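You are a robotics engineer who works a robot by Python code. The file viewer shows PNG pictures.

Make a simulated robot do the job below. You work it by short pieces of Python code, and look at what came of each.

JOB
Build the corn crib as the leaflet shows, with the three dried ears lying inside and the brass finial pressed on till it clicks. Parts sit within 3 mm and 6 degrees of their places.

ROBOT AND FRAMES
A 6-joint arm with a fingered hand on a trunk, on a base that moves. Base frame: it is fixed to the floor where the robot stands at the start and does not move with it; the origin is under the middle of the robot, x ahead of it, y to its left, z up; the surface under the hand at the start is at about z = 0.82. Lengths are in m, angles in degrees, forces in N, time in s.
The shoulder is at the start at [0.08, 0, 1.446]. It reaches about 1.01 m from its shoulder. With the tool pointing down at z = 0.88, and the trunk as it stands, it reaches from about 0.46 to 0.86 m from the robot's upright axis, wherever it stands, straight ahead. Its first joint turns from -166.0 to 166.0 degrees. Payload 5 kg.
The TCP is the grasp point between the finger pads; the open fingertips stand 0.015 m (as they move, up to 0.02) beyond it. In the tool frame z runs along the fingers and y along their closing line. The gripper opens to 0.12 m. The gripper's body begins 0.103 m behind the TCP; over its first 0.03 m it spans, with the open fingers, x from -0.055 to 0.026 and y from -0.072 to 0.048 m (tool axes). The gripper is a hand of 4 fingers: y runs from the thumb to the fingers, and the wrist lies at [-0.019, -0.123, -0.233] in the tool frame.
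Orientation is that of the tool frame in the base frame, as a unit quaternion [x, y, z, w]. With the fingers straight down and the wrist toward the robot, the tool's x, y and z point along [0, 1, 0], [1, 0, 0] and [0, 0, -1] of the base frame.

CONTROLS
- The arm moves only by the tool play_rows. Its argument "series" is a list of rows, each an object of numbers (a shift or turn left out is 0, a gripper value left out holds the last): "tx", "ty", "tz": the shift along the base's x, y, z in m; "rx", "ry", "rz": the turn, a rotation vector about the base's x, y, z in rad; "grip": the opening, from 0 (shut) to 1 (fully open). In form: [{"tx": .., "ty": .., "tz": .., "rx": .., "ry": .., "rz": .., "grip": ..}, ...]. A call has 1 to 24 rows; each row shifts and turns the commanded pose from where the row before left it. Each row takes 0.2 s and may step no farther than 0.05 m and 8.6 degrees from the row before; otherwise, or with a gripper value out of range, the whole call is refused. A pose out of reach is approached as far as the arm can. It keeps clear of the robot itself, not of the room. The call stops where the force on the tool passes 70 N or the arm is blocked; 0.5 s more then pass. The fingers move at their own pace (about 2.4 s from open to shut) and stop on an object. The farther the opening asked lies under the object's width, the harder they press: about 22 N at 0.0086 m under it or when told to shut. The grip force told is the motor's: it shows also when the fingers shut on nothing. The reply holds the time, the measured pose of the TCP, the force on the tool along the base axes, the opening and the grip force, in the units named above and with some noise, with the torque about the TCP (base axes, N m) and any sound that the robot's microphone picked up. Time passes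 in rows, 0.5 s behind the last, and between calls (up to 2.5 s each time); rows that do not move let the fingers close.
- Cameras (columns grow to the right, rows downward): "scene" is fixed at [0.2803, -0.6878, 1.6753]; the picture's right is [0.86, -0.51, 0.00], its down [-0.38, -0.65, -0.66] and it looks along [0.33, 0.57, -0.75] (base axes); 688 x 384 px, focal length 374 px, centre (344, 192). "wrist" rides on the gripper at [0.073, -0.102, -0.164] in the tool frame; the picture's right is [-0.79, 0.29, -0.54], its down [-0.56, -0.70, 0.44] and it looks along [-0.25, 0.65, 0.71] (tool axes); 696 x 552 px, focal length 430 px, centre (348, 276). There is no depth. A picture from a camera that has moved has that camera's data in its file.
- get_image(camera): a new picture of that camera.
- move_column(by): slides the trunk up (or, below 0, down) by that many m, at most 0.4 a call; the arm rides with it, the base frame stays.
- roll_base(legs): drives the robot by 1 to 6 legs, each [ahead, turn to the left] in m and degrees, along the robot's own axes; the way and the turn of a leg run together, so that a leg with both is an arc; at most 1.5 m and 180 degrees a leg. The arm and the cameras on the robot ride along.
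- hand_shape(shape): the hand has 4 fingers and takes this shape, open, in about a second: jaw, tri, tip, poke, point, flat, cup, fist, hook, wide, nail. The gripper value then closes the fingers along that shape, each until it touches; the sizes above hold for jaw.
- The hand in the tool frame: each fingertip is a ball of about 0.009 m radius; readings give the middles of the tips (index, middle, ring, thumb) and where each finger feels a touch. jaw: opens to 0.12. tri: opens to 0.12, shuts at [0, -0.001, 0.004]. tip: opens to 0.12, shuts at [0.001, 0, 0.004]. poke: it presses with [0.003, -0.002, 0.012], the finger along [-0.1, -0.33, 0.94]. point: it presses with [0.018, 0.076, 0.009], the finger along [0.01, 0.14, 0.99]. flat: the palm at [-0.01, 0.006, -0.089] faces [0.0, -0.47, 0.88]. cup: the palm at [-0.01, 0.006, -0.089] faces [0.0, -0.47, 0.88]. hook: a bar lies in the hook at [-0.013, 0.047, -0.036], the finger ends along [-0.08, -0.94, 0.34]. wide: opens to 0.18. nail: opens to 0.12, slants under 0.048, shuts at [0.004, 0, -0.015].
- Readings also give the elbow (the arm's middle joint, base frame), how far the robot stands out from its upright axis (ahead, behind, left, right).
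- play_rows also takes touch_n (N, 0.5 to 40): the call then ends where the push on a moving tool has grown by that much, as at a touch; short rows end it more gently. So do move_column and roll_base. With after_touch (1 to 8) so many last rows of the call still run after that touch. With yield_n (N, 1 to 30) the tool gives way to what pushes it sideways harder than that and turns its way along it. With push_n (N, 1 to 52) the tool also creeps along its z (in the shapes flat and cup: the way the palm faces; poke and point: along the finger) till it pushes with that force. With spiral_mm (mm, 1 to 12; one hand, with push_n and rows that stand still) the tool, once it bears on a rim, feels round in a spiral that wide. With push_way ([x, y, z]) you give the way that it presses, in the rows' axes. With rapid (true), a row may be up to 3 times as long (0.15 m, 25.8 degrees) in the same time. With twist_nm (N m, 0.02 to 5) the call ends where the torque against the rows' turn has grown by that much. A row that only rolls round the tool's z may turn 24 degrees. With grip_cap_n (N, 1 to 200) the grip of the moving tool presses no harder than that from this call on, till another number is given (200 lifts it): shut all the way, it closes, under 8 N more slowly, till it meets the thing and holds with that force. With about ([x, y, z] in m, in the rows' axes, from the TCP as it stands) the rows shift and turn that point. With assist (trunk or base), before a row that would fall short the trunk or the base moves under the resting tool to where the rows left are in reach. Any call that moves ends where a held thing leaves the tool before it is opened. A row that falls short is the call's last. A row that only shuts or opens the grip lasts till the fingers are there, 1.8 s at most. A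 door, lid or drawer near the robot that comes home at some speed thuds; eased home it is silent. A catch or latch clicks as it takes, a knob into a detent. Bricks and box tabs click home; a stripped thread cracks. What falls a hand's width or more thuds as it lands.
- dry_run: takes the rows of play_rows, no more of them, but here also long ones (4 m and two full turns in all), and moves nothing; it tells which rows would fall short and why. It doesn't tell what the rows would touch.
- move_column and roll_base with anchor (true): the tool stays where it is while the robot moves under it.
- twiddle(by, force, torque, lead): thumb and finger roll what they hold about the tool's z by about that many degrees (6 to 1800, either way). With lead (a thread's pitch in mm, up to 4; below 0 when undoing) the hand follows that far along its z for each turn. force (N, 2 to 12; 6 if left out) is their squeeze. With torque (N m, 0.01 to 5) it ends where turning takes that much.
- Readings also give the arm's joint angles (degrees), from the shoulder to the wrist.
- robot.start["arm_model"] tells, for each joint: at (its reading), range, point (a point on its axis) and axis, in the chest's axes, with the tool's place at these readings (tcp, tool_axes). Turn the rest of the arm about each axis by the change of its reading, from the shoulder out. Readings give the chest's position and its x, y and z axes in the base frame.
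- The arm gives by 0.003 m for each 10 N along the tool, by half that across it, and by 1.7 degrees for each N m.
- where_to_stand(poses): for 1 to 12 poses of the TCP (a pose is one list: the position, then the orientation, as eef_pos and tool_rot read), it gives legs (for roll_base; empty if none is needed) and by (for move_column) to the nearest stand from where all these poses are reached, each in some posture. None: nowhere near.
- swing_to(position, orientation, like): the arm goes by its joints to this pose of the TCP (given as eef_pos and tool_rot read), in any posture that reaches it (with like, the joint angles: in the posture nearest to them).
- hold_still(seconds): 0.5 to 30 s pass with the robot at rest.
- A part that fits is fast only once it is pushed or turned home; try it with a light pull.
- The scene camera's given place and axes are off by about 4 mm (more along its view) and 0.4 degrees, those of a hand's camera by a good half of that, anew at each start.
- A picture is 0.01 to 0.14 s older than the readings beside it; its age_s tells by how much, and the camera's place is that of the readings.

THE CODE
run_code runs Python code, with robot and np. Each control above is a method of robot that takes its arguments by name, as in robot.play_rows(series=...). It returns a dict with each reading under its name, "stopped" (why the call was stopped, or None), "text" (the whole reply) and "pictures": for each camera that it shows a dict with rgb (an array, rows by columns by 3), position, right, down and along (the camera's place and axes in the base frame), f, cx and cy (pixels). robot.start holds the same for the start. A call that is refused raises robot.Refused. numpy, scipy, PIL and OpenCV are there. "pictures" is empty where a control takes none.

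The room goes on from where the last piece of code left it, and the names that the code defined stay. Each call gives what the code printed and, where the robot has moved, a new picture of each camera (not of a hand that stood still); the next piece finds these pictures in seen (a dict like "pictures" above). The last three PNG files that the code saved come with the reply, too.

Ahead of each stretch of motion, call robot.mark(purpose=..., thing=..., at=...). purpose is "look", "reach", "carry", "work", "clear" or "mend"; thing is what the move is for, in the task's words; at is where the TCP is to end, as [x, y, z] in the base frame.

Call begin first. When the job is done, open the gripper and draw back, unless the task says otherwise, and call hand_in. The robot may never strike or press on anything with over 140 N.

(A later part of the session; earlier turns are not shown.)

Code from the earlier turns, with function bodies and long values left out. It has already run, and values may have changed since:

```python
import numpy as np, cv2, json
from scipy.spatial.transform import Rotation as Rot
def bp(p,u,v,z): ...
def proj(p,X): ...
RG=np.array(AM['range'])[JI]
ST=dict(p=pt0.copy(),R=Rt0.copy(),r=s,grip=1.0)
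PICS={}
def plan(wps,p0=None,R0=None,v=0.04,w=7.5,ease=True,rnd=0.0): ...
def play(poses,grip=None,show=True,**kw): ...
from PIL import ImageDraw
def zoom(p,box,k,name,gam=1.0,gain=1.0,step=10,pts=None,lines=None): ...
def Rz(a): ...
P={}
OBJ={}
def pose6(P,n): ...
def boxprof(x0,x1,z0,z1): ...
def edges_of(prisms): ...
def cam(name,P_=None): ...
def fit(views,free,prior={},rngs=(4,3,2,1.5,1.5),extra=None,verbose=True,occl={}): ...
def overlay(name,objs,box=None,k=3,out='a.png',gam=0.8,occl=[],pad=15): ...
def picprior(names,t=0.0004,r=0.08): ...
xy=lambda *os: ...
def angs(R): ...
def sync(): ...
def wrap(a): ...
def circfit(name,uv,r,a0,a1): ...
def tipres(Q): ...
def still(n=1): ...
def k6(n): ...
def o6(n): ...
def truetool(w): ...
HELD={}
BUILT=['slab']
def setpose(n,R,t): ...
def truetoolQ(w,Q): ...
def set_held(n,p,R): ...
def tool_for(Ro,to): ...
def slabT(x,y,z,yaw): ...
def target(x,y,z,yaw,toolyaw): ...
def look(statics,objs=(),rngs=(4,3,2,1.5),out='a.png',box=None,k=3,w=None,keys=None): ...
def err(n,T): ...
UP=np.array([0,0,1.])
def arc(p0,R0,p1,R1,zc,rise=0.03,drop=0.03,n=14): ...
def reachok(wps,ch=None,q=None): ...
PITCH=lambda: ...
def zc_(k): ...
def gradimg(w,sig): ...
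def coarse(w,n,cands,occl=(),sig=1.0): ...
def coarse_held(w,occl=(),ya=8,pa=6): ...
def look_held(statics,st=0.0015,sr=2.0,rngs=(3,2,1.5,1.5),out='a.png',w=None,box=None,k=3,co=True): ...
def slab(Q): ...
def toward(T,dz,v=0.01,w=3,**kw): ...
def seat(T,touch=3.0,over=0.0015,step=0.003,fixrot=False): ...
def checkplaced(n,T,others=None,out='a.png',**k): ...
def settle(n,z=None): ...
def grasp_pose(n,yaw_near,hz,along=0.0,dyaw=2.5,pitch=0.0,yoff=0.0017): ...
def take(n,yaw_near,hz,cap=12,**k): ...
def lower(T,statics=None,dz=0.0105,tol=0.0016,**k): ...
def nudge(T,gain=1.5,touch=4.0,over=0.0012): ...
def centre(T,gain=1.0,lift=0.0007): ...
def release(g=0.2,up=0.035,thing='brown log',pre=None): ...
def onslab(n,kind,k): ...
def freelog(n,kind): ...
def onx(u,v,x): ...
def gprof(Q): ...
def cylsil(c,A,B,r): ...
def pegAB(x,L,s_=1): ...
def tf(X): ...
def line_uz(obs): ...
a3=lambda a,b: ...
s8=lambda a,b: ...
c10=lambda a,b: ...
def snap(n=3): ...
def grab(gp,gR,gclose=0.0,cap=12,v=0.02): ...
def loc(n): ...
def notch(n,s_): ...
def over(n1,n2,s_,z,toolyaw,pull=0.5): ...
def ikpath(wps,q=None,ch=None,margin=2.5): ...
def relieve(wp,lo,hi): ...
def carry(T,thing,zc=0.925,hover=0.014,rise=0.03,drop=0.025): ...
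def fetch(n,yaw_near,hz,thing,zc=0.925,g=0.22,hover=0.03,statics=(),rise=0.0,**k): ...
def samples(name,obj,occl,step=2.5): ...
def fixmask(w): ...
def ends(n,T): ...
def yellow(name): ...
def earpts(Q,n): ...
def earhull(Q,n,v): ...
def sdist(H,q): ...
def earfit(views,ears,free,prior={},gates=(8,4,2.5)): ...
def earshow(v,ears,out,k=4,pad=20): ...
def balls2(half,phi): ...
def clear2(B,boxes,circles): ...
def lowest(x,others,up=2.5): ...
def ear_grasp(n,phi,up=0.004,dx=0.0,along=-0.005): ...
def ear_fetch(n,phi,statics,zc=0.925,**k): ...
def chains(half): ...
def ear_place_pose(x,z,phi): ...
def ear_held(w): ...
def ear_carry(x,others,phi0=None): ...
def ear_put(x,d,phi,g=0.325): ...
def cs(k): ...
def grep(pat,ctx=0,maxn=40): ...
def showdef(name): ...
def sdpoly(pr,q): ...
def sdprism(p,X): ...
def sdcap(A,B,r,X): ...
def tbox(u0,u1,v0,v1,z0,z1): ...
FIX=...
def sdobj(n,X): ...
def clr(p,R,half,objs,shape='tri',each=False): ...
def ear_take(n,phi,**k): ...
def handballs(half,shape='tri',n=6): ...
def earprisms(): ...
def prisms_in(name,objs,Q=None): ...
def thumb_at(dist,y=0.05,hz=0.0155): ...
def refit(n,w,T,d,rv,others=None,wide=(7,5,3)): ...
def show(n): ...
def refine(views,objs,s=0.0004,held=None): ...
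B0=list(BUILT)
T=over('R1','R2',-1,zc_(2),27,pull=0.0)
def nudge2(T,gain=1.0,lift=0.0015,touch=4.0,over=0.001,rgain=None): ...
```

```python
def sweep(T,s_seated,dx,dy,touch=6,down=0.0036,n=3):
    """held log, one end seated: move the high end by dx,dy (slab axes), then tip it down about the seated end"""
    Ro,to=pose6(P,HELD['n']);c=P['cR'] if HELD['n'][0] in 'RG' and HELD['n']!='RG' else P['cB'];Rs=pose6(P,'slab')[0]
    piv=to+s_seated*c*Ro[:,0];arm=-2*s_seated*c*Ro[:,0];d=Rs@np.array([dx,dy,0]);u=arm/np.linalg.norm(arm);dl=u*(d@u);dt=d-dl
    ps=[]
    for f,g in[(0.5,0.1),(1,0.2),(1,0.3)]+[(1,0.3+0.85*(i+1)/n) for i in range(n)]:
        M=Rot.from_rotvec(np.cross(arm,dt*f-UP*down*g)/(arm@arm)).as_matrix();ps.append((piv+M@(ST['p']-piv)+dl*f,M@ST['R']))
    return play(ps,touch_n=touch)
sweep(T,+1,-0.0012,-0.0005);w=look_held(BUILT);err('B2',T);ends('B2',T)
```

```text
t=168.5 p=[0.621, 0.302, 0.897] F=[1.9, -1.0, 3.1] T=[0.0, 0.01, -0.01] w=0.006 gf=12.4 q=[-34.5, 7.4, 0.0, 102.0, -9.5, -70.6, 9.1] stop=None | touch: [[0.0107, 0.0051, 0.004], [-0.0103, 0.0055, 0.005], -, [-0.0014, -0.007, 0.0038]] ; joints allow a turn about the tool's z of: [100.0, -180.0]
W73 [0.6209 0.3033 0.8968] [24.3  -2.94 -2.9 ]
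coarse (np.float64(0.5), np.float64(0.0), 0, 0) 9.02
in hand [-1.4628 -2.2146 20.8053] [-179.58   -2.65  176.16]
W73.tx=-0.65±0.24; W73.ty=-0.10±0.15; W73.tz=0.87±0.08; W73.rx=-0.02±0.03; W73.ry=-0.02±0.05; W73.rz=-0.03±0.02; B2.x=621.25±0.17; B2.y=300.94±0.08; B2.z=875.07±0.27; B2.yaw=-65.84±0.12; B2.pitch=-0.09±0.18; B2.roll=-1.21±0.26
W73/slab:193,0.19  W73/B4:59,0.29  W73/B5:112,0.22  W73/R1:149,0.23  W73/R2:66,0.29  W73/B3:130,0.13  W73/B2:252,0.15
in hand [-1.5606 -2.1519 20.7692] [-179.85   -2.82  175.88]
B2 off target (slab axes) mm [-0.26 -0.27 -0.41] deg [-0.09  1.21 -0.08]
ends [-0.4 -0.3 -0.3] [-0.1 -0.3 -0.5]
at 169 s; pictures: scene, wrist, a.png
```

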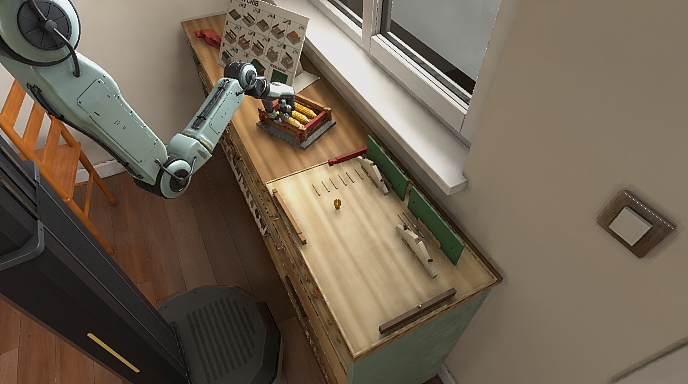

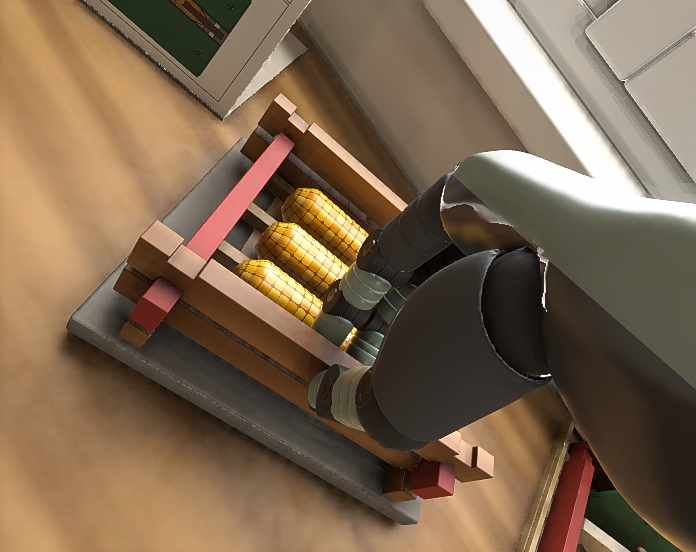

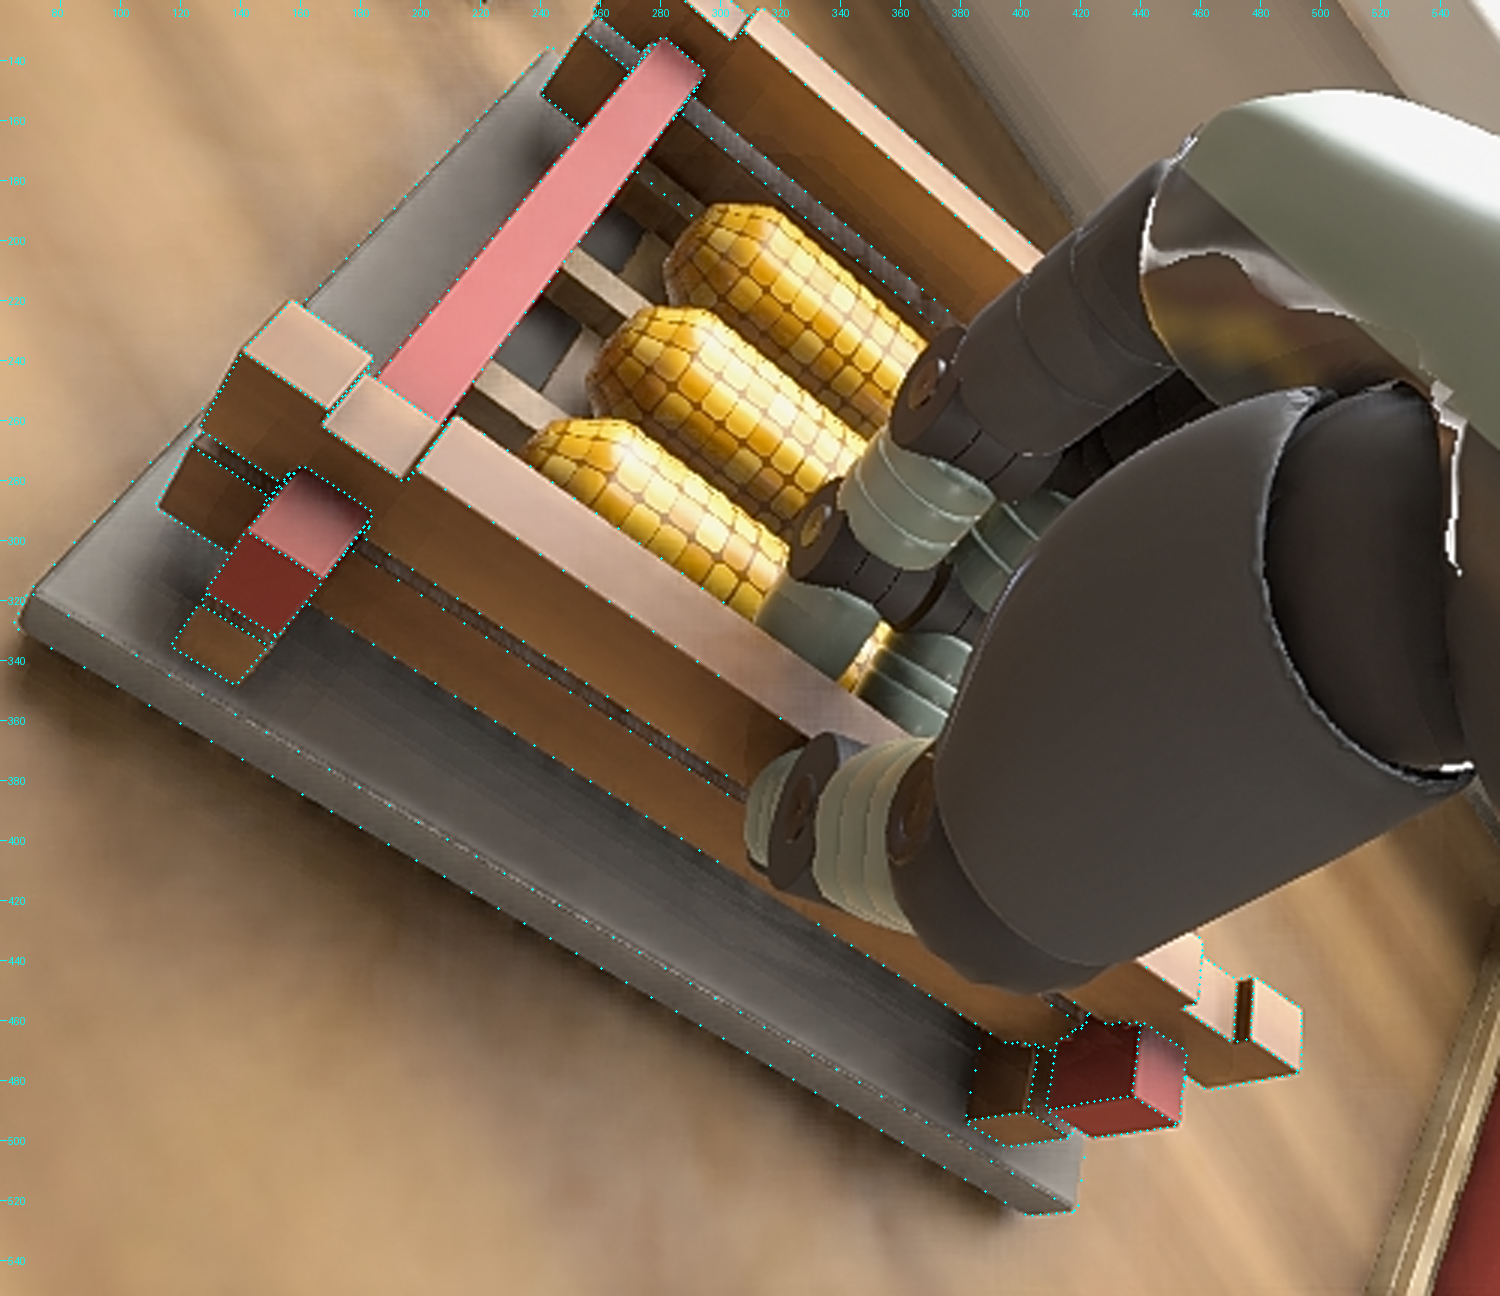

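```python
release(g=0.17,up=0.035,thing='brown log')
w=snap();refit('B2',w,T,(-0.2,-0.2,0),(0,0,0));ST['p'],ST['R']=truetool(w)
settle('B2',P['slab.z']+zc_(2))
refine({w:list(BUILT)},['B2','B3','R1','R2'])
overlay(w,BUILT,box=(60,120,560,552),k=3)
```

```text
t=170.8 p=[0.6219, 0.3021, 0.9313] F=[0.2, 0.7, -0.1] T=[0.01, 0.01, 0.0] w=0.0203 gf=0.0 q=[-34.4, 8.6, 0.0, 106.4, -9.0, -76.0, 8.1] stop=None | joints allow a turn about the tool's z of: [90.0, -120.0]
W74 [0.6214 0.3025 0.9315] [24.3  -2.97 -3.01]
W74.tx=-1.80±0.33; W74.ty=0.71±0.21; W74.tz=0.85±0.10; W74.rx=0.04±0.04; W74.ry=0.02±0.06; W74.rz=0.05±0.03; B2.x=621.23±0.20; B2.y=301.01±0.08; B2.z=875.18±0.38; B2.yaw=-65.75±0.13; B2.pitch=0.01±0.24; B2.roll=-1.03±0.27
W74/slab:188,0.22  W74/B4:64,0.48  W74/B5:124,0.14  W74/R1:142,0.20  W74/R2:59,0.38  W74/B3:126,0.12  W74/B2:236,0.16
B2 off target (slab axes) mm [-0.24 -0.19 -0.3 ] deg [0.01 1.03 0.01]
ends [-0.2 -0.2 -0.3] [-0.3 -0.2 -0.3]
B2 [-68.48  84.91  37.22] [-68.33 -85.13  37.22]
B3 [68.13 84.82 37.22] [ 67.9  -85.22  37.22]
R1 [67.78 84.29 23.71] [-68.29  84.72  23.71]
R2 [ 67.94 -85.11  23.71] [-68.13 -84.98  23.71]
at 171 s; pictures: scene, wrist, a.png
```

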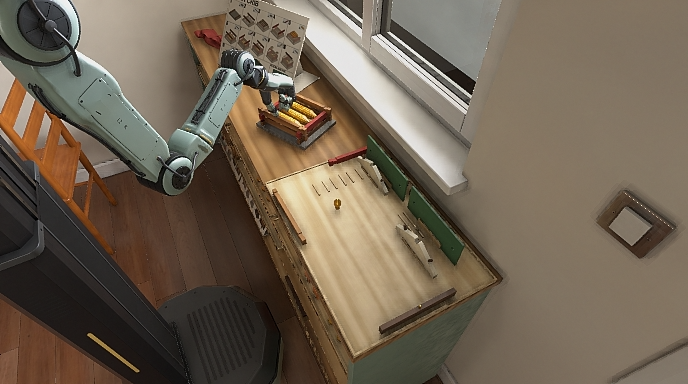

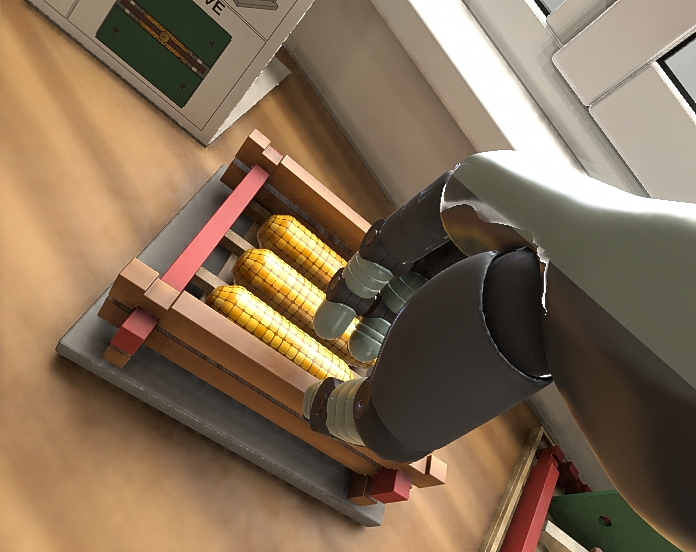

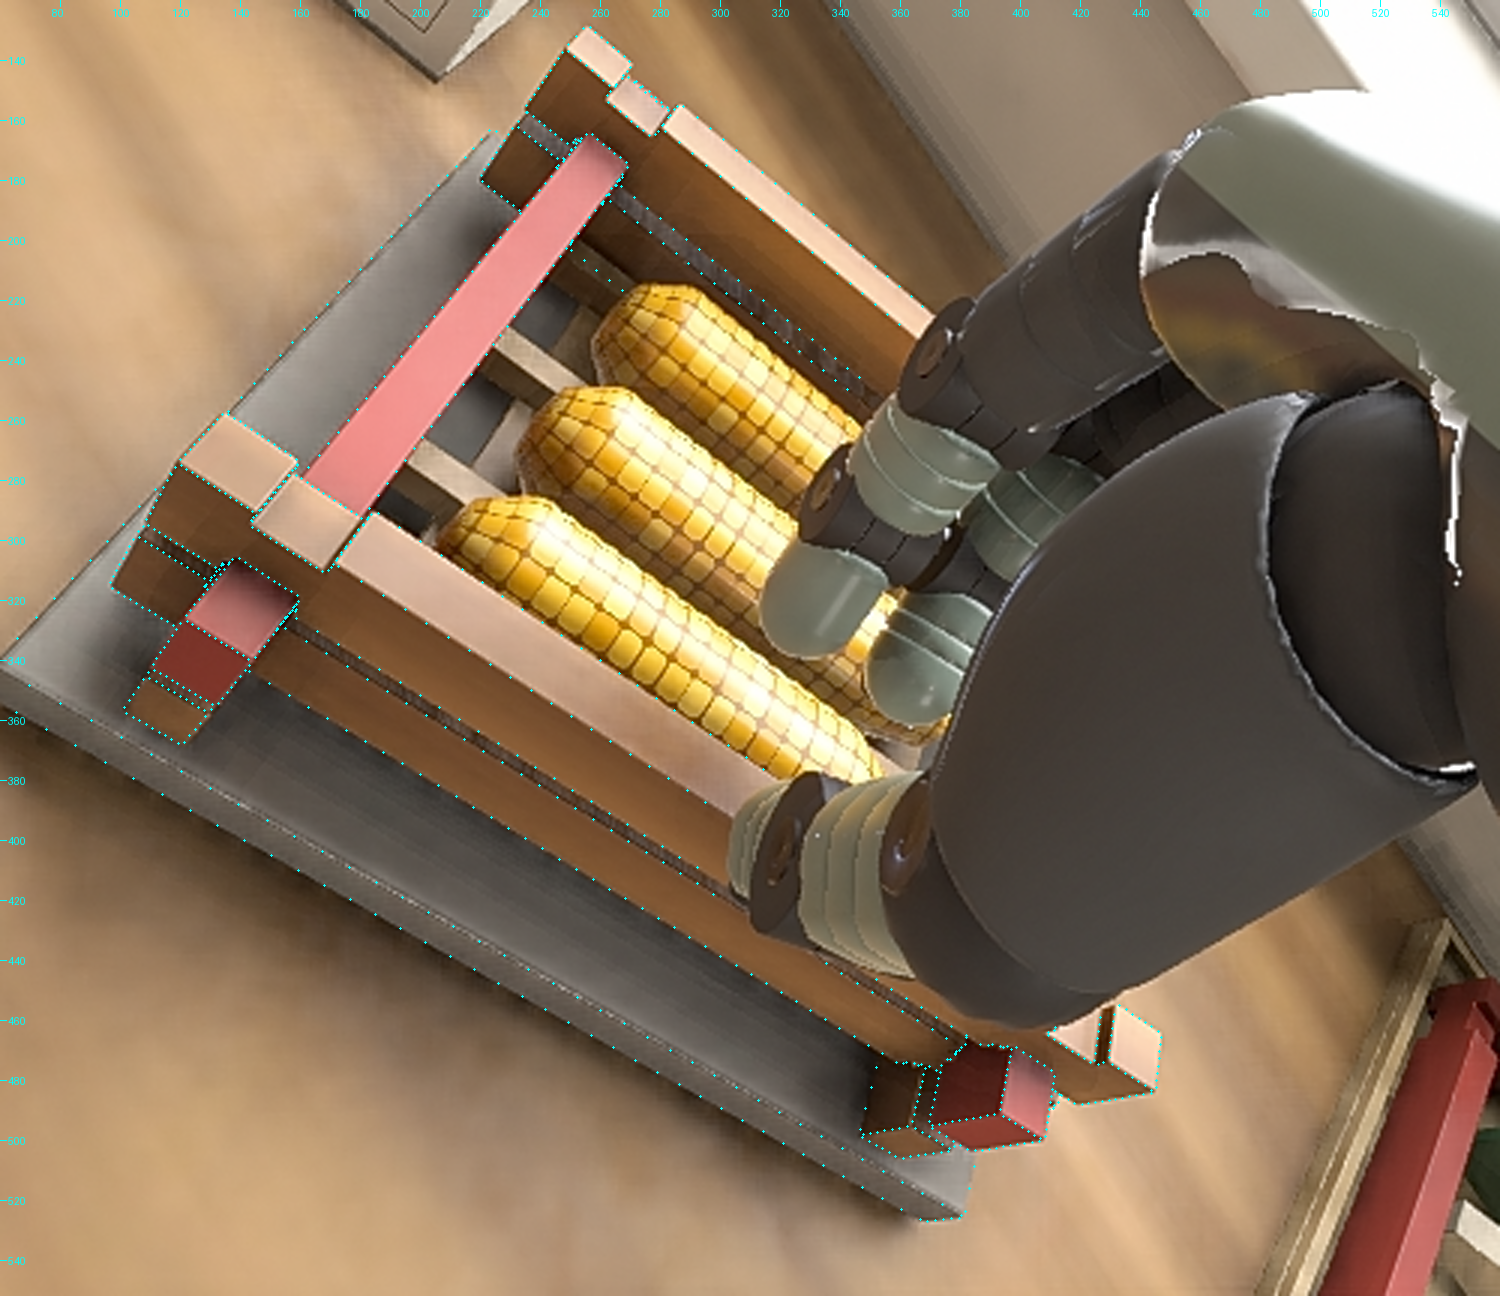

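```python
def handballs(half,shape='tri',n=6):
    f,t=chains(half);o=[]
    def ch(c,xs):
        c=np.c_[xs,c];return np.concatenate([np.linspace(c[i],c[i+1],n+2*(i==2)) for i in range(len(c)-1)])
    xs={'tri':[(12,12,12,11),(-12,-12,-12,-12)],'jaw':[(8,9,10,11),(-14,-13,-13,-12),(-36,-35,-35,-34)],'tip':[(2,5,8,11)]}[shape]
    for x in xs: o.append(ch(f,x));o.append([(x[0],f[0,0]-1.0,f[0,1]+1.5,9)])
    if shape!='jaw':
        cur=np.array([(-8,-66,9),(2,-48,9.3),(22,-26,10),(36,-80,13)])
        o.append(ch(cur,(-34,-34,-34,-34)))
        if shape=='tip': o.append(ch(cur,(-12,-12,-12,-12)))
    o.append(ch(t,(0,1,3,0)));o.append([(1,t[0,0]+0.5,t[0,1]+3.8,9)])
    for x in(-40,-25,-8,9): o.append(np.linspace((x,33,-96,18),(x,-45,-136,20),9))
    o.append(np.linspace((-19,-60,-150,36),(-19,-123,-233,42),5));o.append([(73,-102,-164,28)])
    return np.concatenate(o)/1000
print(RG)
OB3=['G1','P1','R4','rim','floor','sill','R3']
for al in(-0.016,-0.02,-0.025):
  for hz in(0.020,0.0215):
    for pit in(0,5):
        gp,gR=grasp_pose('R3',-93,hz,along=al,dyaw=1.0,yoff=0.0022,pitch=pit)
        print(al,hz,pit,clr(gp,gR,19.5,OB3,each=True))
for yw in(-93,87):
    gp,gR=grasp_pose('R3',yw,0.021,along=-0.02 if yw<0 else 0.02,dyaw=1.0,yoff=0.0022)
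    print(gp,angs(gR));reachok([(gp+UP*0.06,gR),(gp+UP*0.03,gR),(gp,gR)])
```

```text
[[-164.  164.]
 [ -66.  124.]
 [   2.  147.]
 [-164.  164.]
 [-115.  115.]
 [-172.  172.]]
-0.016 0.02 0 {'G1': -1.9, 'P1': 31.7, 'R4': 73.3, 'rim': -0.5, 'floor': 4.0, 'sill': 16.8, 'R3': 2.7}
-0.016 0.02 5 {'G1': -2.4, 'P1': 31.6, 'R4': 73.1, 'rim': 1.1, 'floor': 3.0, 'sill': 23.1, 'R3': 2.9}
-0.016 0.0215 0 {'G1': -1.8, 'P1': 31.8, 'R4': 73.5, 'rim': 1.0, 'floor': 5.5, 'sill': 17.9, 'R3': 2.7}
-0.016 0.0215 5 {'G1': -2.2, 'P1': 31.6, 'R4': 73.2, 'rim': 2.5, 'floor': 4.5, 'sill': 24.3, 'R3': 2.9}
-0.02 0.02 0 {'G1': 2.1, 'P1': 35.7, 'R4': 77.3, 'rim': -0.5, 'floor': 4.0, 'sill': 19.5, 'R3': 2.7}
-0.02 0.02 5 {'G1': 1.6, 'P1': 35.6, 'R4': 77.1, 'rim': 1.1, 'floor': 3.0, 'sill': 25.4, 'R3': 2.9}
-0.02 0.0215 0 {'G1': 2.2, 'P1': 35.8, 'R4': 77.4, 'rim': 1.0, 'floor': 5.5, 'sill': 20.6, 'R3': 2.7}
-0.02 0.0215 5 {'G1': 1.8, 'P1': 35.6, 'R4': 77.2, 'rim': 2.5, 'floor': 4.5, 'sill': 26.6, 'R3': 2.9}
-0.025 0.02 0 {'G1': 7.0, 'P1': 40.7, 'R4': 82.3, 'rim': -0.5, 'floor': 4.0, 'sill': 23.0, 'R3': 2.7}
-0.025 0.02 5 {'G1': 6.5, 'P1': 40.6, 'R4': 82.1, 'rim': 1.1, 'floor': 3.0, 'sill': 28.6, 'R3': 2.9}
-0.025 0.0215 0 {'G1': 7.2, 'P1': 40.8, 'R4': 82.4, 'rim': 1.0, 'floor': 5.5, 'sill': 24.1, 'R3': 2.7}
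-0.025 0.0215 5 {'G1': 6.7, 'P1': 40.6, 'R4': 82.2, 'rim': 2.5, 'floor': 4.5, 'sill': 29.7, 'R3': 2.9}
[0.7502 0.0764 0.8493] [-91.88   0.     0.  ]
ik err 0.0 qmin [ -19.   37.   47.  -36. -108.  103.] qmax [-19.  38.  60. -35. -99. 110.] end [-19.  38.  47. -35. -99. 110.]
[0.7493 0.0808 0.8493] [88.12  0.    0.  ]
ik err 0.0 qmin [  4.  36.  48.  37. -97. -94.] qmax [  4.  37.  61.  37. -88. -87.] end [  4.  37.  48.  37. -88. -94.]
at 171 s; pictures: none, as the robot has not moved
```

```python
a_,b_=np.array([0.565,0.889,0]),np.array([0.728,0.498,0]);e_=(b_-a_)/np.linalg.norm(b_-a_);RL=np.c_[np.cross(e_,UP),e_,UP];RL[:,0]*=-1 if RL[0,0]<0 else 1
if np.linalg.det(RL)<0: RL[:,1]*=-1
FIX['leaflet']=[(np.array([(0,0.824),(0.10,0.824),(0.10,1.13),(0.08,1.13)]),-0.215,0.215,RL,(a_+b_)/2)]
FIX['finial']=[(boxprof(0.607,0.631,0.82,0.872),-0.096,-0.072,np.eye(3),np.zeros(3))]
def objpts(n,step=0.008):
    E=edges_of(OBJ[n](P));R,t=pose6(P,n);o=[]
    for A,B in E: o.append(np.linspace(A,B,max(2,int(np.linalg.norm(B-A)/step)+1)))
    return (np.concatenate(o)-t)@R
def pathclr(wp,half,objs,held=False,shape='tri',p0=None,R0=None,v=0.01,w=3):
    ps=plan(wp,p0=p0,R0=R0,v=v,w=w,ease=False);B=handballs(half,shape);o={}
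    X=np.concatenate([B[:,:3]@R.T+p for p,R in ps]);r=np.tile(B[:,3],len(ps))
    for n in objs:
        d=(sdobj(n,X)-r).reshape(len(ps),-1).min(1);o[n]=(round(1000*float(d.min()),1),round(int(d.argmin())/max(1,len(ps)-1),2))
    print('hand',{k:v for k,v in o.items() if v[0]<25})
    if held:
        Q=objpts(HELD['n'])@HELD['R'].T+HELD['t'];X=np.concatenate([Q@R.T+p for p,R in ps]);o2={}
        for n in objs:
            if n==HELD['n']: continue
            d=sdobj(n,X).reshape(len(ps),-1).min(1);o2[n]=(round(1000*float(d.min()),1),round(int(d.argmin())/max(1,len(ps)-1),2))
        print('held',{k:v for k,v in o2.items() if v[0]<25})
    return o
def ALL(ex=()):
    return [n for n in BUILT+['B1','R3','R4','B6','G1','G2','P1','P2','RG']+list(FIX) if n not in ex and n not in('erail',)]
KR=dict(along=-0.022,dyaw=1.0,yoff=0.0022,pitch=3)
gp,gR=grasp_pose('R3',-93,0.0205,**KR)
wp=relieve(arc(ST['p'],ST['R'],gp+UP*0.03,gR,0.93,rise=0,drop=0.02),0,10)
o=pathclr(wp,20,list(dict.fromkeys(ALL())))
if min(v[0] for v in o.values())>5: w=fetch('R3',-93,0.0205,'red log',statics=['G1','P1'],g=0.17,zc=0.93,**KR)
```

```text
hand {'B2': (16.2, 0.29), 'R3': (16.9, 1.0), 'G1': (10.7, 1.0)}
ik err 0.0 qmin [ -35.    9.   51.  -37. -109.   11.] qmax [-18.  36. 106. -11. -76. 108.] end [-18.  36.  51. -32. -99. 108.]
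t=174.8 p=[0.7485, 0.0753, 0.8778] F=[-0.1, 0.2, -0.4] T=[0.01, 0.0, 0.02] w=0.0203 gf=0.0 q=[-17.6, 35.8, 0.0, 57.4, -32.4, -103.7, 104.8] stop=None | joints allow a turn about the tool's z of: [30.0, -200.0]
W75 [0.7484 0.0752 0.8786] [-92.28   3.3   -0.3 ]
W75.tx=-0.24±0.22; W75.ty=0.38±0.24; W75.tz=-1.65±0.29; W75.rx=-0.08±0.06; W75.ry=0.03±0.05; W75.rz=-0.02±0.03; R3.x=769.56±0.11; R3.y=77.64±0.15; R3.yaw=-2.76±0.08
W75/G1:235,0.20  W75/P1:244,0.31  W75/R3:183,0.09
at 175 s; pictures: scene, wrist, a.png
```

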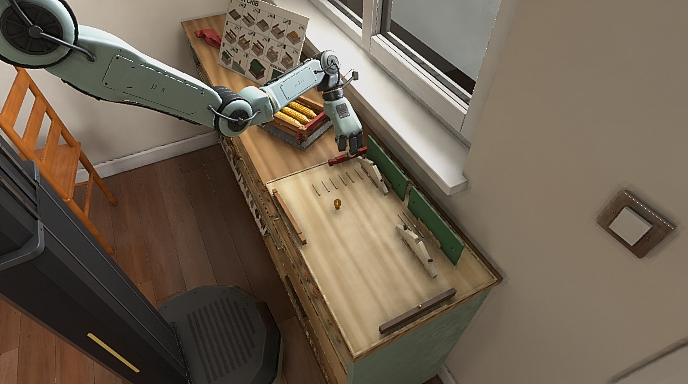

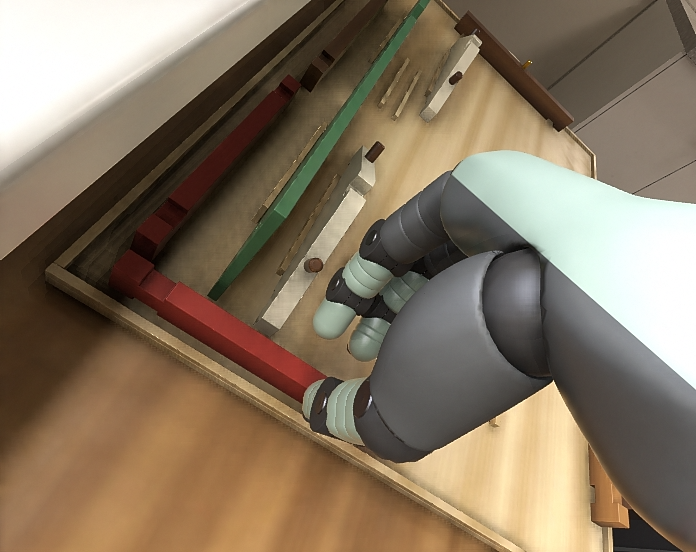

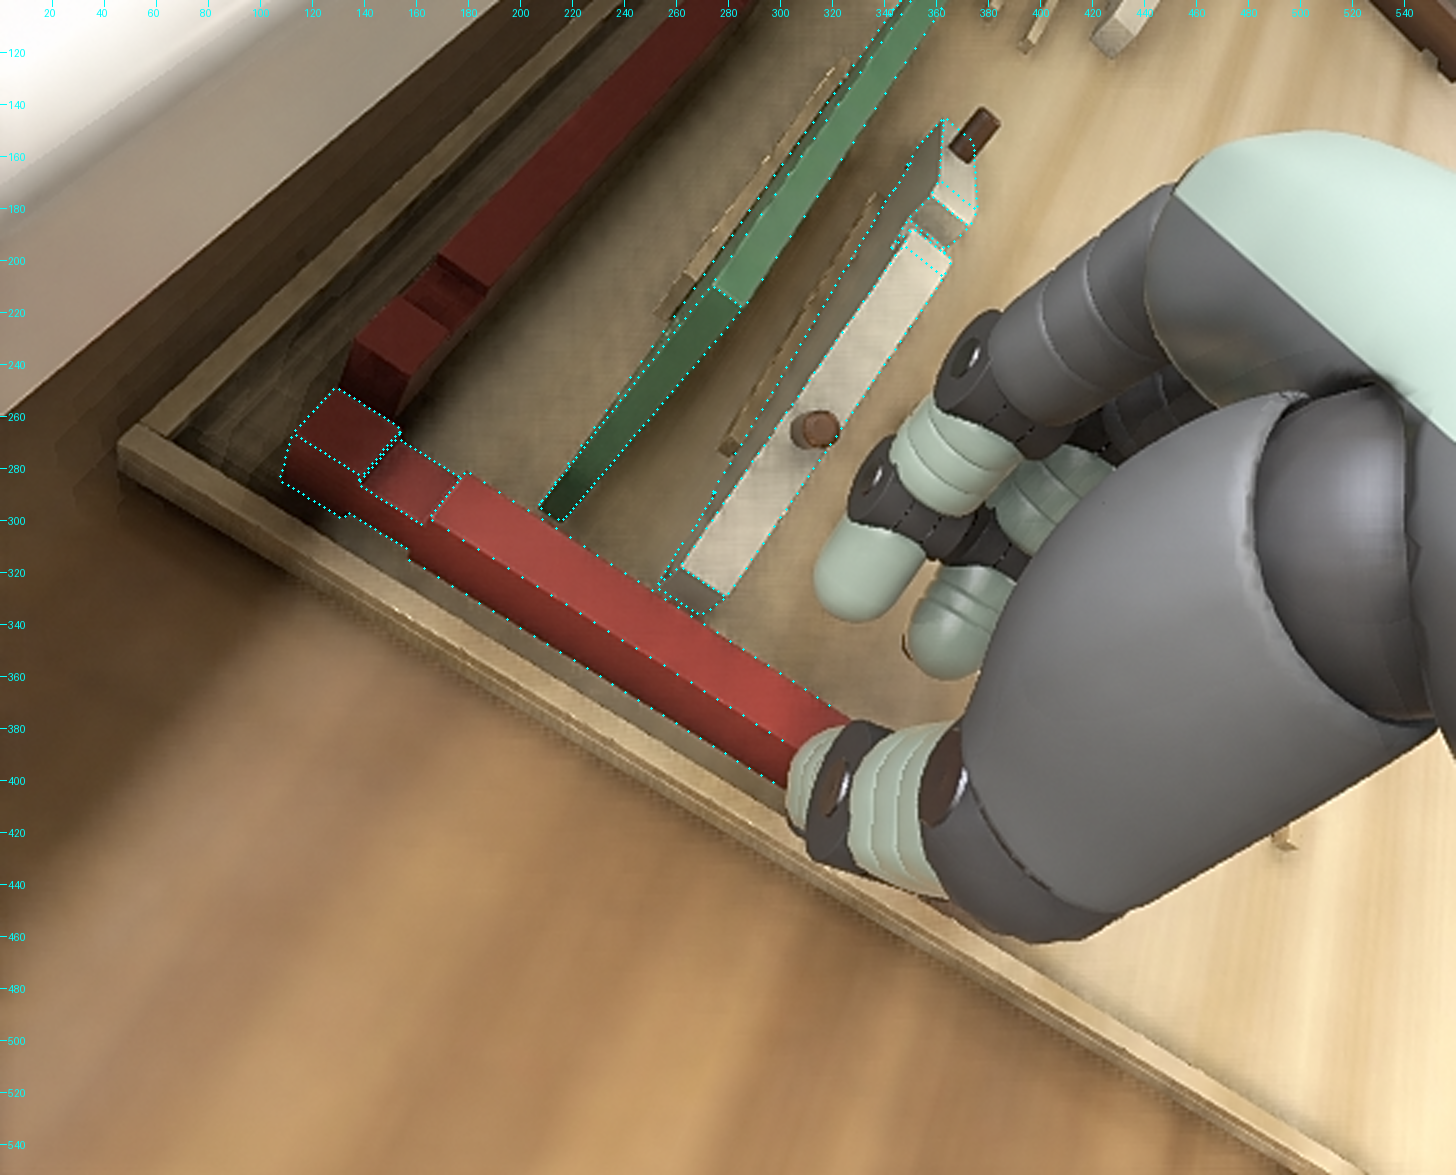

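```python
fit({'W75':['G1','P1','R3','R4','B6','G2','RG']},xy('R4','B6'),{},rngs=(4,3,2,1.5))
print(tf(pose6(P,'R4')[1]),tf(pose6(P,'B6')[1]))
def showfix(v,names,box,k,out,gam=0.7,extra=()):
    c=cam(v);L=[]
    for n in names:
        for A,B in edges_of(FIX[n] if n in FIX else OBJ[n](P)):
            X=np.linspace(A,B,max(2,int(np.linalg.norm(B-A)/0.004)));d=(X-c['position'])@c['along'];X=X[d>0.03]
            if len(X): L+=list(proj(c,X))
    I=zoom(PICS[v],box,k,None,gam=gam,step=20);D=ImageDraw.Draw(I)
    for u,v_ in L: a,b=(u-box[0])*k,(v_-box[1])*k;D.rectangle([a-0.5,b-0.5,a+0.5,b+0.5],fill=(0,255,255))
    I.save(out)
showfix('W75',['rim','sill','hold1','hold2','R4','B6'],(0,0,460,380),3.6,'a.png')
zoom(PICS['W75'],(200,0,440,300),5,'b.png',gam=0.7,step=20)
```

```text
R4.x=849.63±0.05; R4.y=-30.08±0.09; R4.yaw=-93.04±0.05; B6.x=831.43±0.12; B6.y=-251.74±0.27; B6.yaw=-93.18±0.09
W75/G1:233,0.20  W75/P1:242,0.30  W75/R3:182,0.09  W75/R4:265,0.27  W75/B6:145,0.18  W75/G2:126,0.26  W75/RG:145,0.63
[0.8501 0.014  0.8283] [ 0.8434 -0.2083  0.8283]
at 175 s; pictures: a.png, b.png
```

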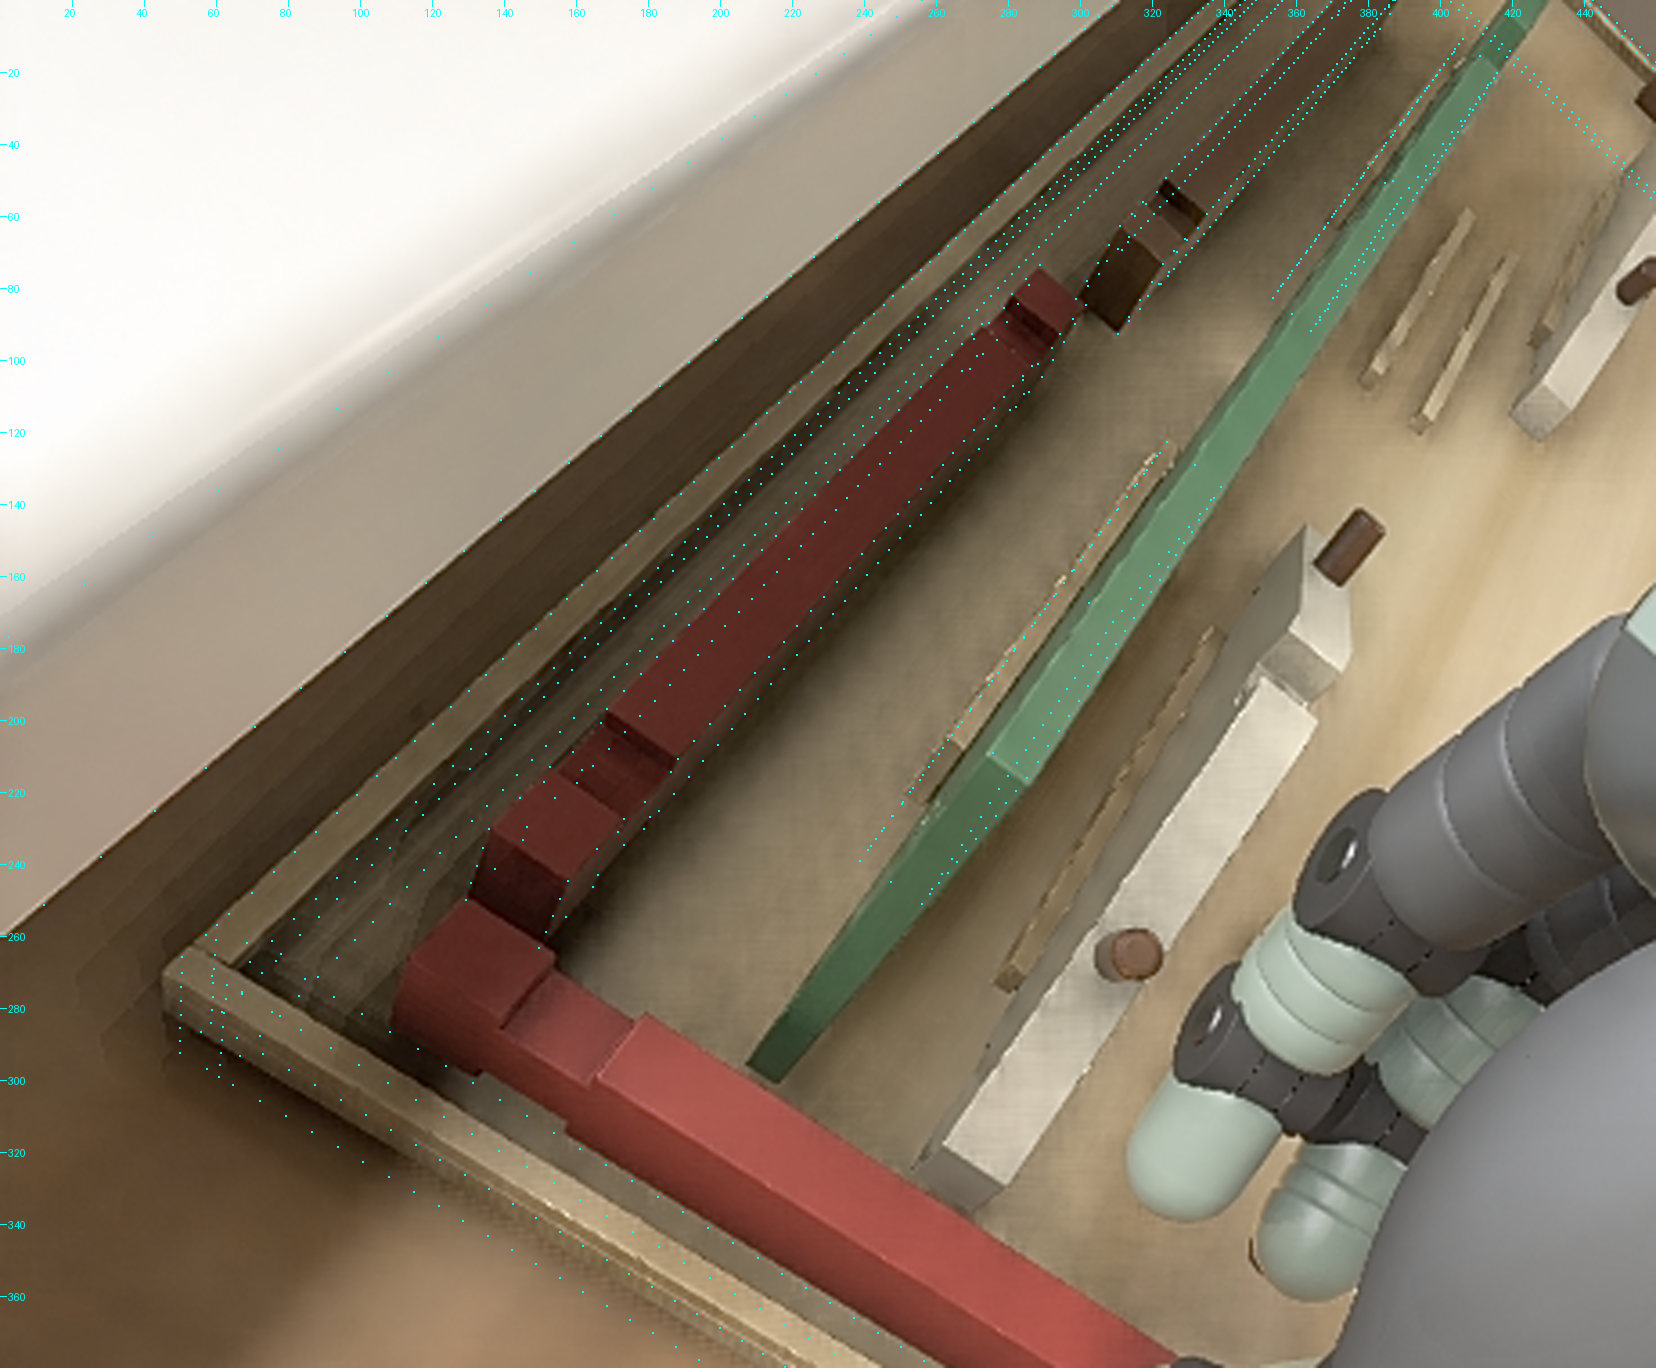

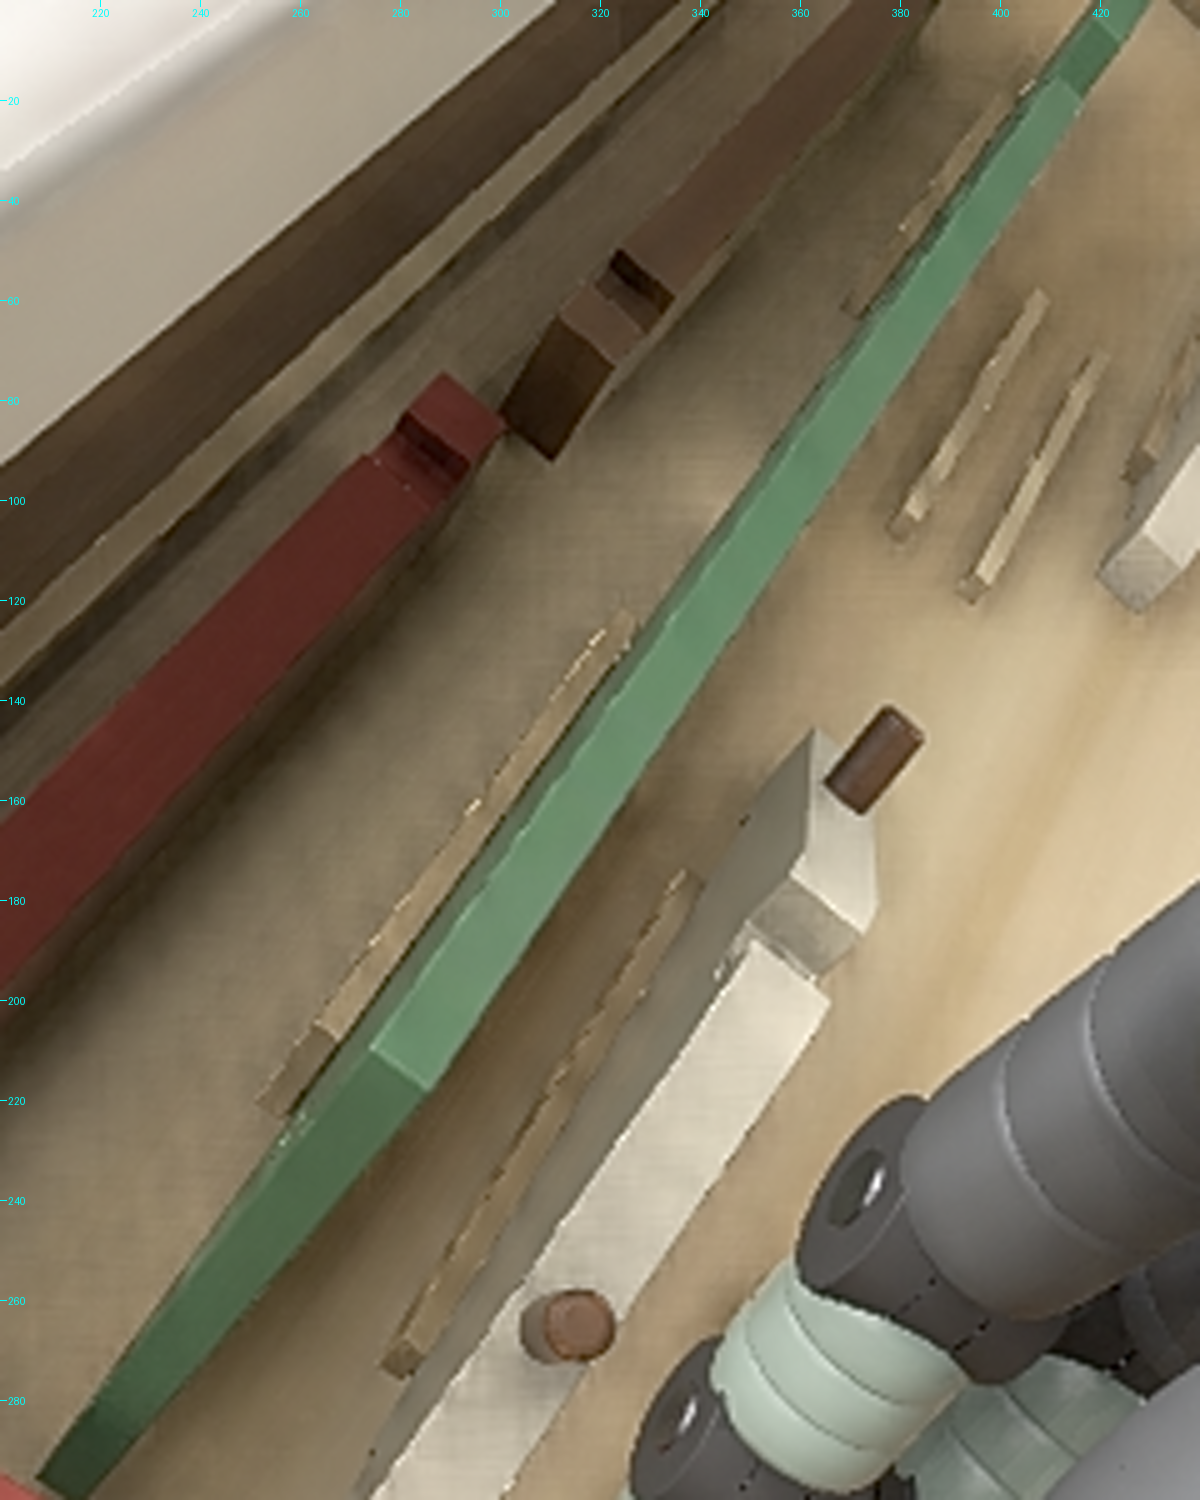

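```python
c=cam('W75')
for uv in((66,269),(246,379),(45.5,270),(229,380),(53,262.5)): print(uv,tf(bp(c,*uv,0.833)).round(4))
print(tf(bp(c,45.5,280,0.824)))
def take2(n,yaw_near,hz,cap=12,touch=3,**k):
    gp,gR=grasp_pose(n,yaw_near,hz,**k);ps=plan([(gp,gR)],v=0.005,ease=False)
    r=play(ps,touch_n=touch)
    if r['stopped']: print('contact on the way down',gp);return None
    play([ps[-1]],grip=0.0,grip_cap_n=cap);w=snap();set_held(n,ST['p'],ST['R']);return w
gp,gR=grasp_pose('R3',-93,0.0205,**KR);print(clr(gp,gR,19.5,OB3,each=True))
if take2('R3',-93,0.0205,**KR): w=look_held(['G1','P1','R4'],box=(0,100,560,552),k=2.4)
```

```text
(66, 269) [0.8695 0.1295 0.833 ]
(246, 379) [0.7705 0.1294 0.833 ]
(45.5, 270) [0.8752 0.1348 0.833 ]
(229, 380) [0.7779 0.1344 0.833 ]
(53, 262.5) [0.8754 0.13   0.833 ]
[0.8745 0.1356 0.824 ]
{'G1': 3.9, 'P1': 37.7, 'R4': 79.1, 'rim': 0.9, 'floor': 4.2, 'sill': 25.0, 'R3': 2.9}
t=176.5 p=[0.7469, 0.0752, 0.8478] F=[0.1, -0.4, 0.9] T=[-0.01, 0.01, 0.01] w=0.0203 gf=0.1 q=[-17.7, 35.6, 0.0, 52.5, -32.3, -98.9, 107.4] stop=None | joints allow a turn about the tool's z of: [20.0, -200.0]
t=178.0 p=[0.7468, 0.0752, 0.848] F=[-0.1, 0.7, 1.0] T=[-0.02, 0.0, 0.03] w=0.0083 gf=12.2 q=[-17.8, 35.5, 0.0, 52.7, -32.3, -98.9, 107.4] stop=None | mean force: [0.12, -0.06, 0.3] ; touch: [[0.0112, 0.0063, 0.0036], [-0.0115, 0.0059, 0.0056], -, [0.0, -0.0062, 0.0033]] ; joints allow a turn about the tool's z of: [20.0, -200.0]
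W76 [0.7468 0.0755 0.8482] [-91.69   3.03   0.25]
in hand [22.6444 -1.781  20.0916] [  1.07  -0.19 176.96]
W77 [0.7468 0.0755 0.8482] [-91.69   3.03   0.25]
coarse (np.float64(-0.5), np.float64(1.0), 0, 0.002) 6.53
in hand [22.8966  0.0191 19.694 ] [  0.57   0.81 176.98]
W77.tx=0.00±0.15; W77.ty=-0.05±0.16; W77.tz=-1.21±0.16; W77.rx=-0.02±0.04; W77.ry=0.06±0.04; W77.rz=-0.05±0.03; R3.x=769.51±0.09; R3.y=76.47±0.21; R3.z=829.19±0.39; R3.yaw=-2.38±0.16; R3.pitch=0.09±0.29; R3.roll=3.37±0.29
W77/G1:219,0.15  W77/P1:144,0.16  W77/R4:268,0.18  W77/R3:187,0.11
in hand [22.5492  0.0986 20.1312] [   0.69   -0.23 -179.67]
at 178 s; pictures: scene, wrist, a.png
```

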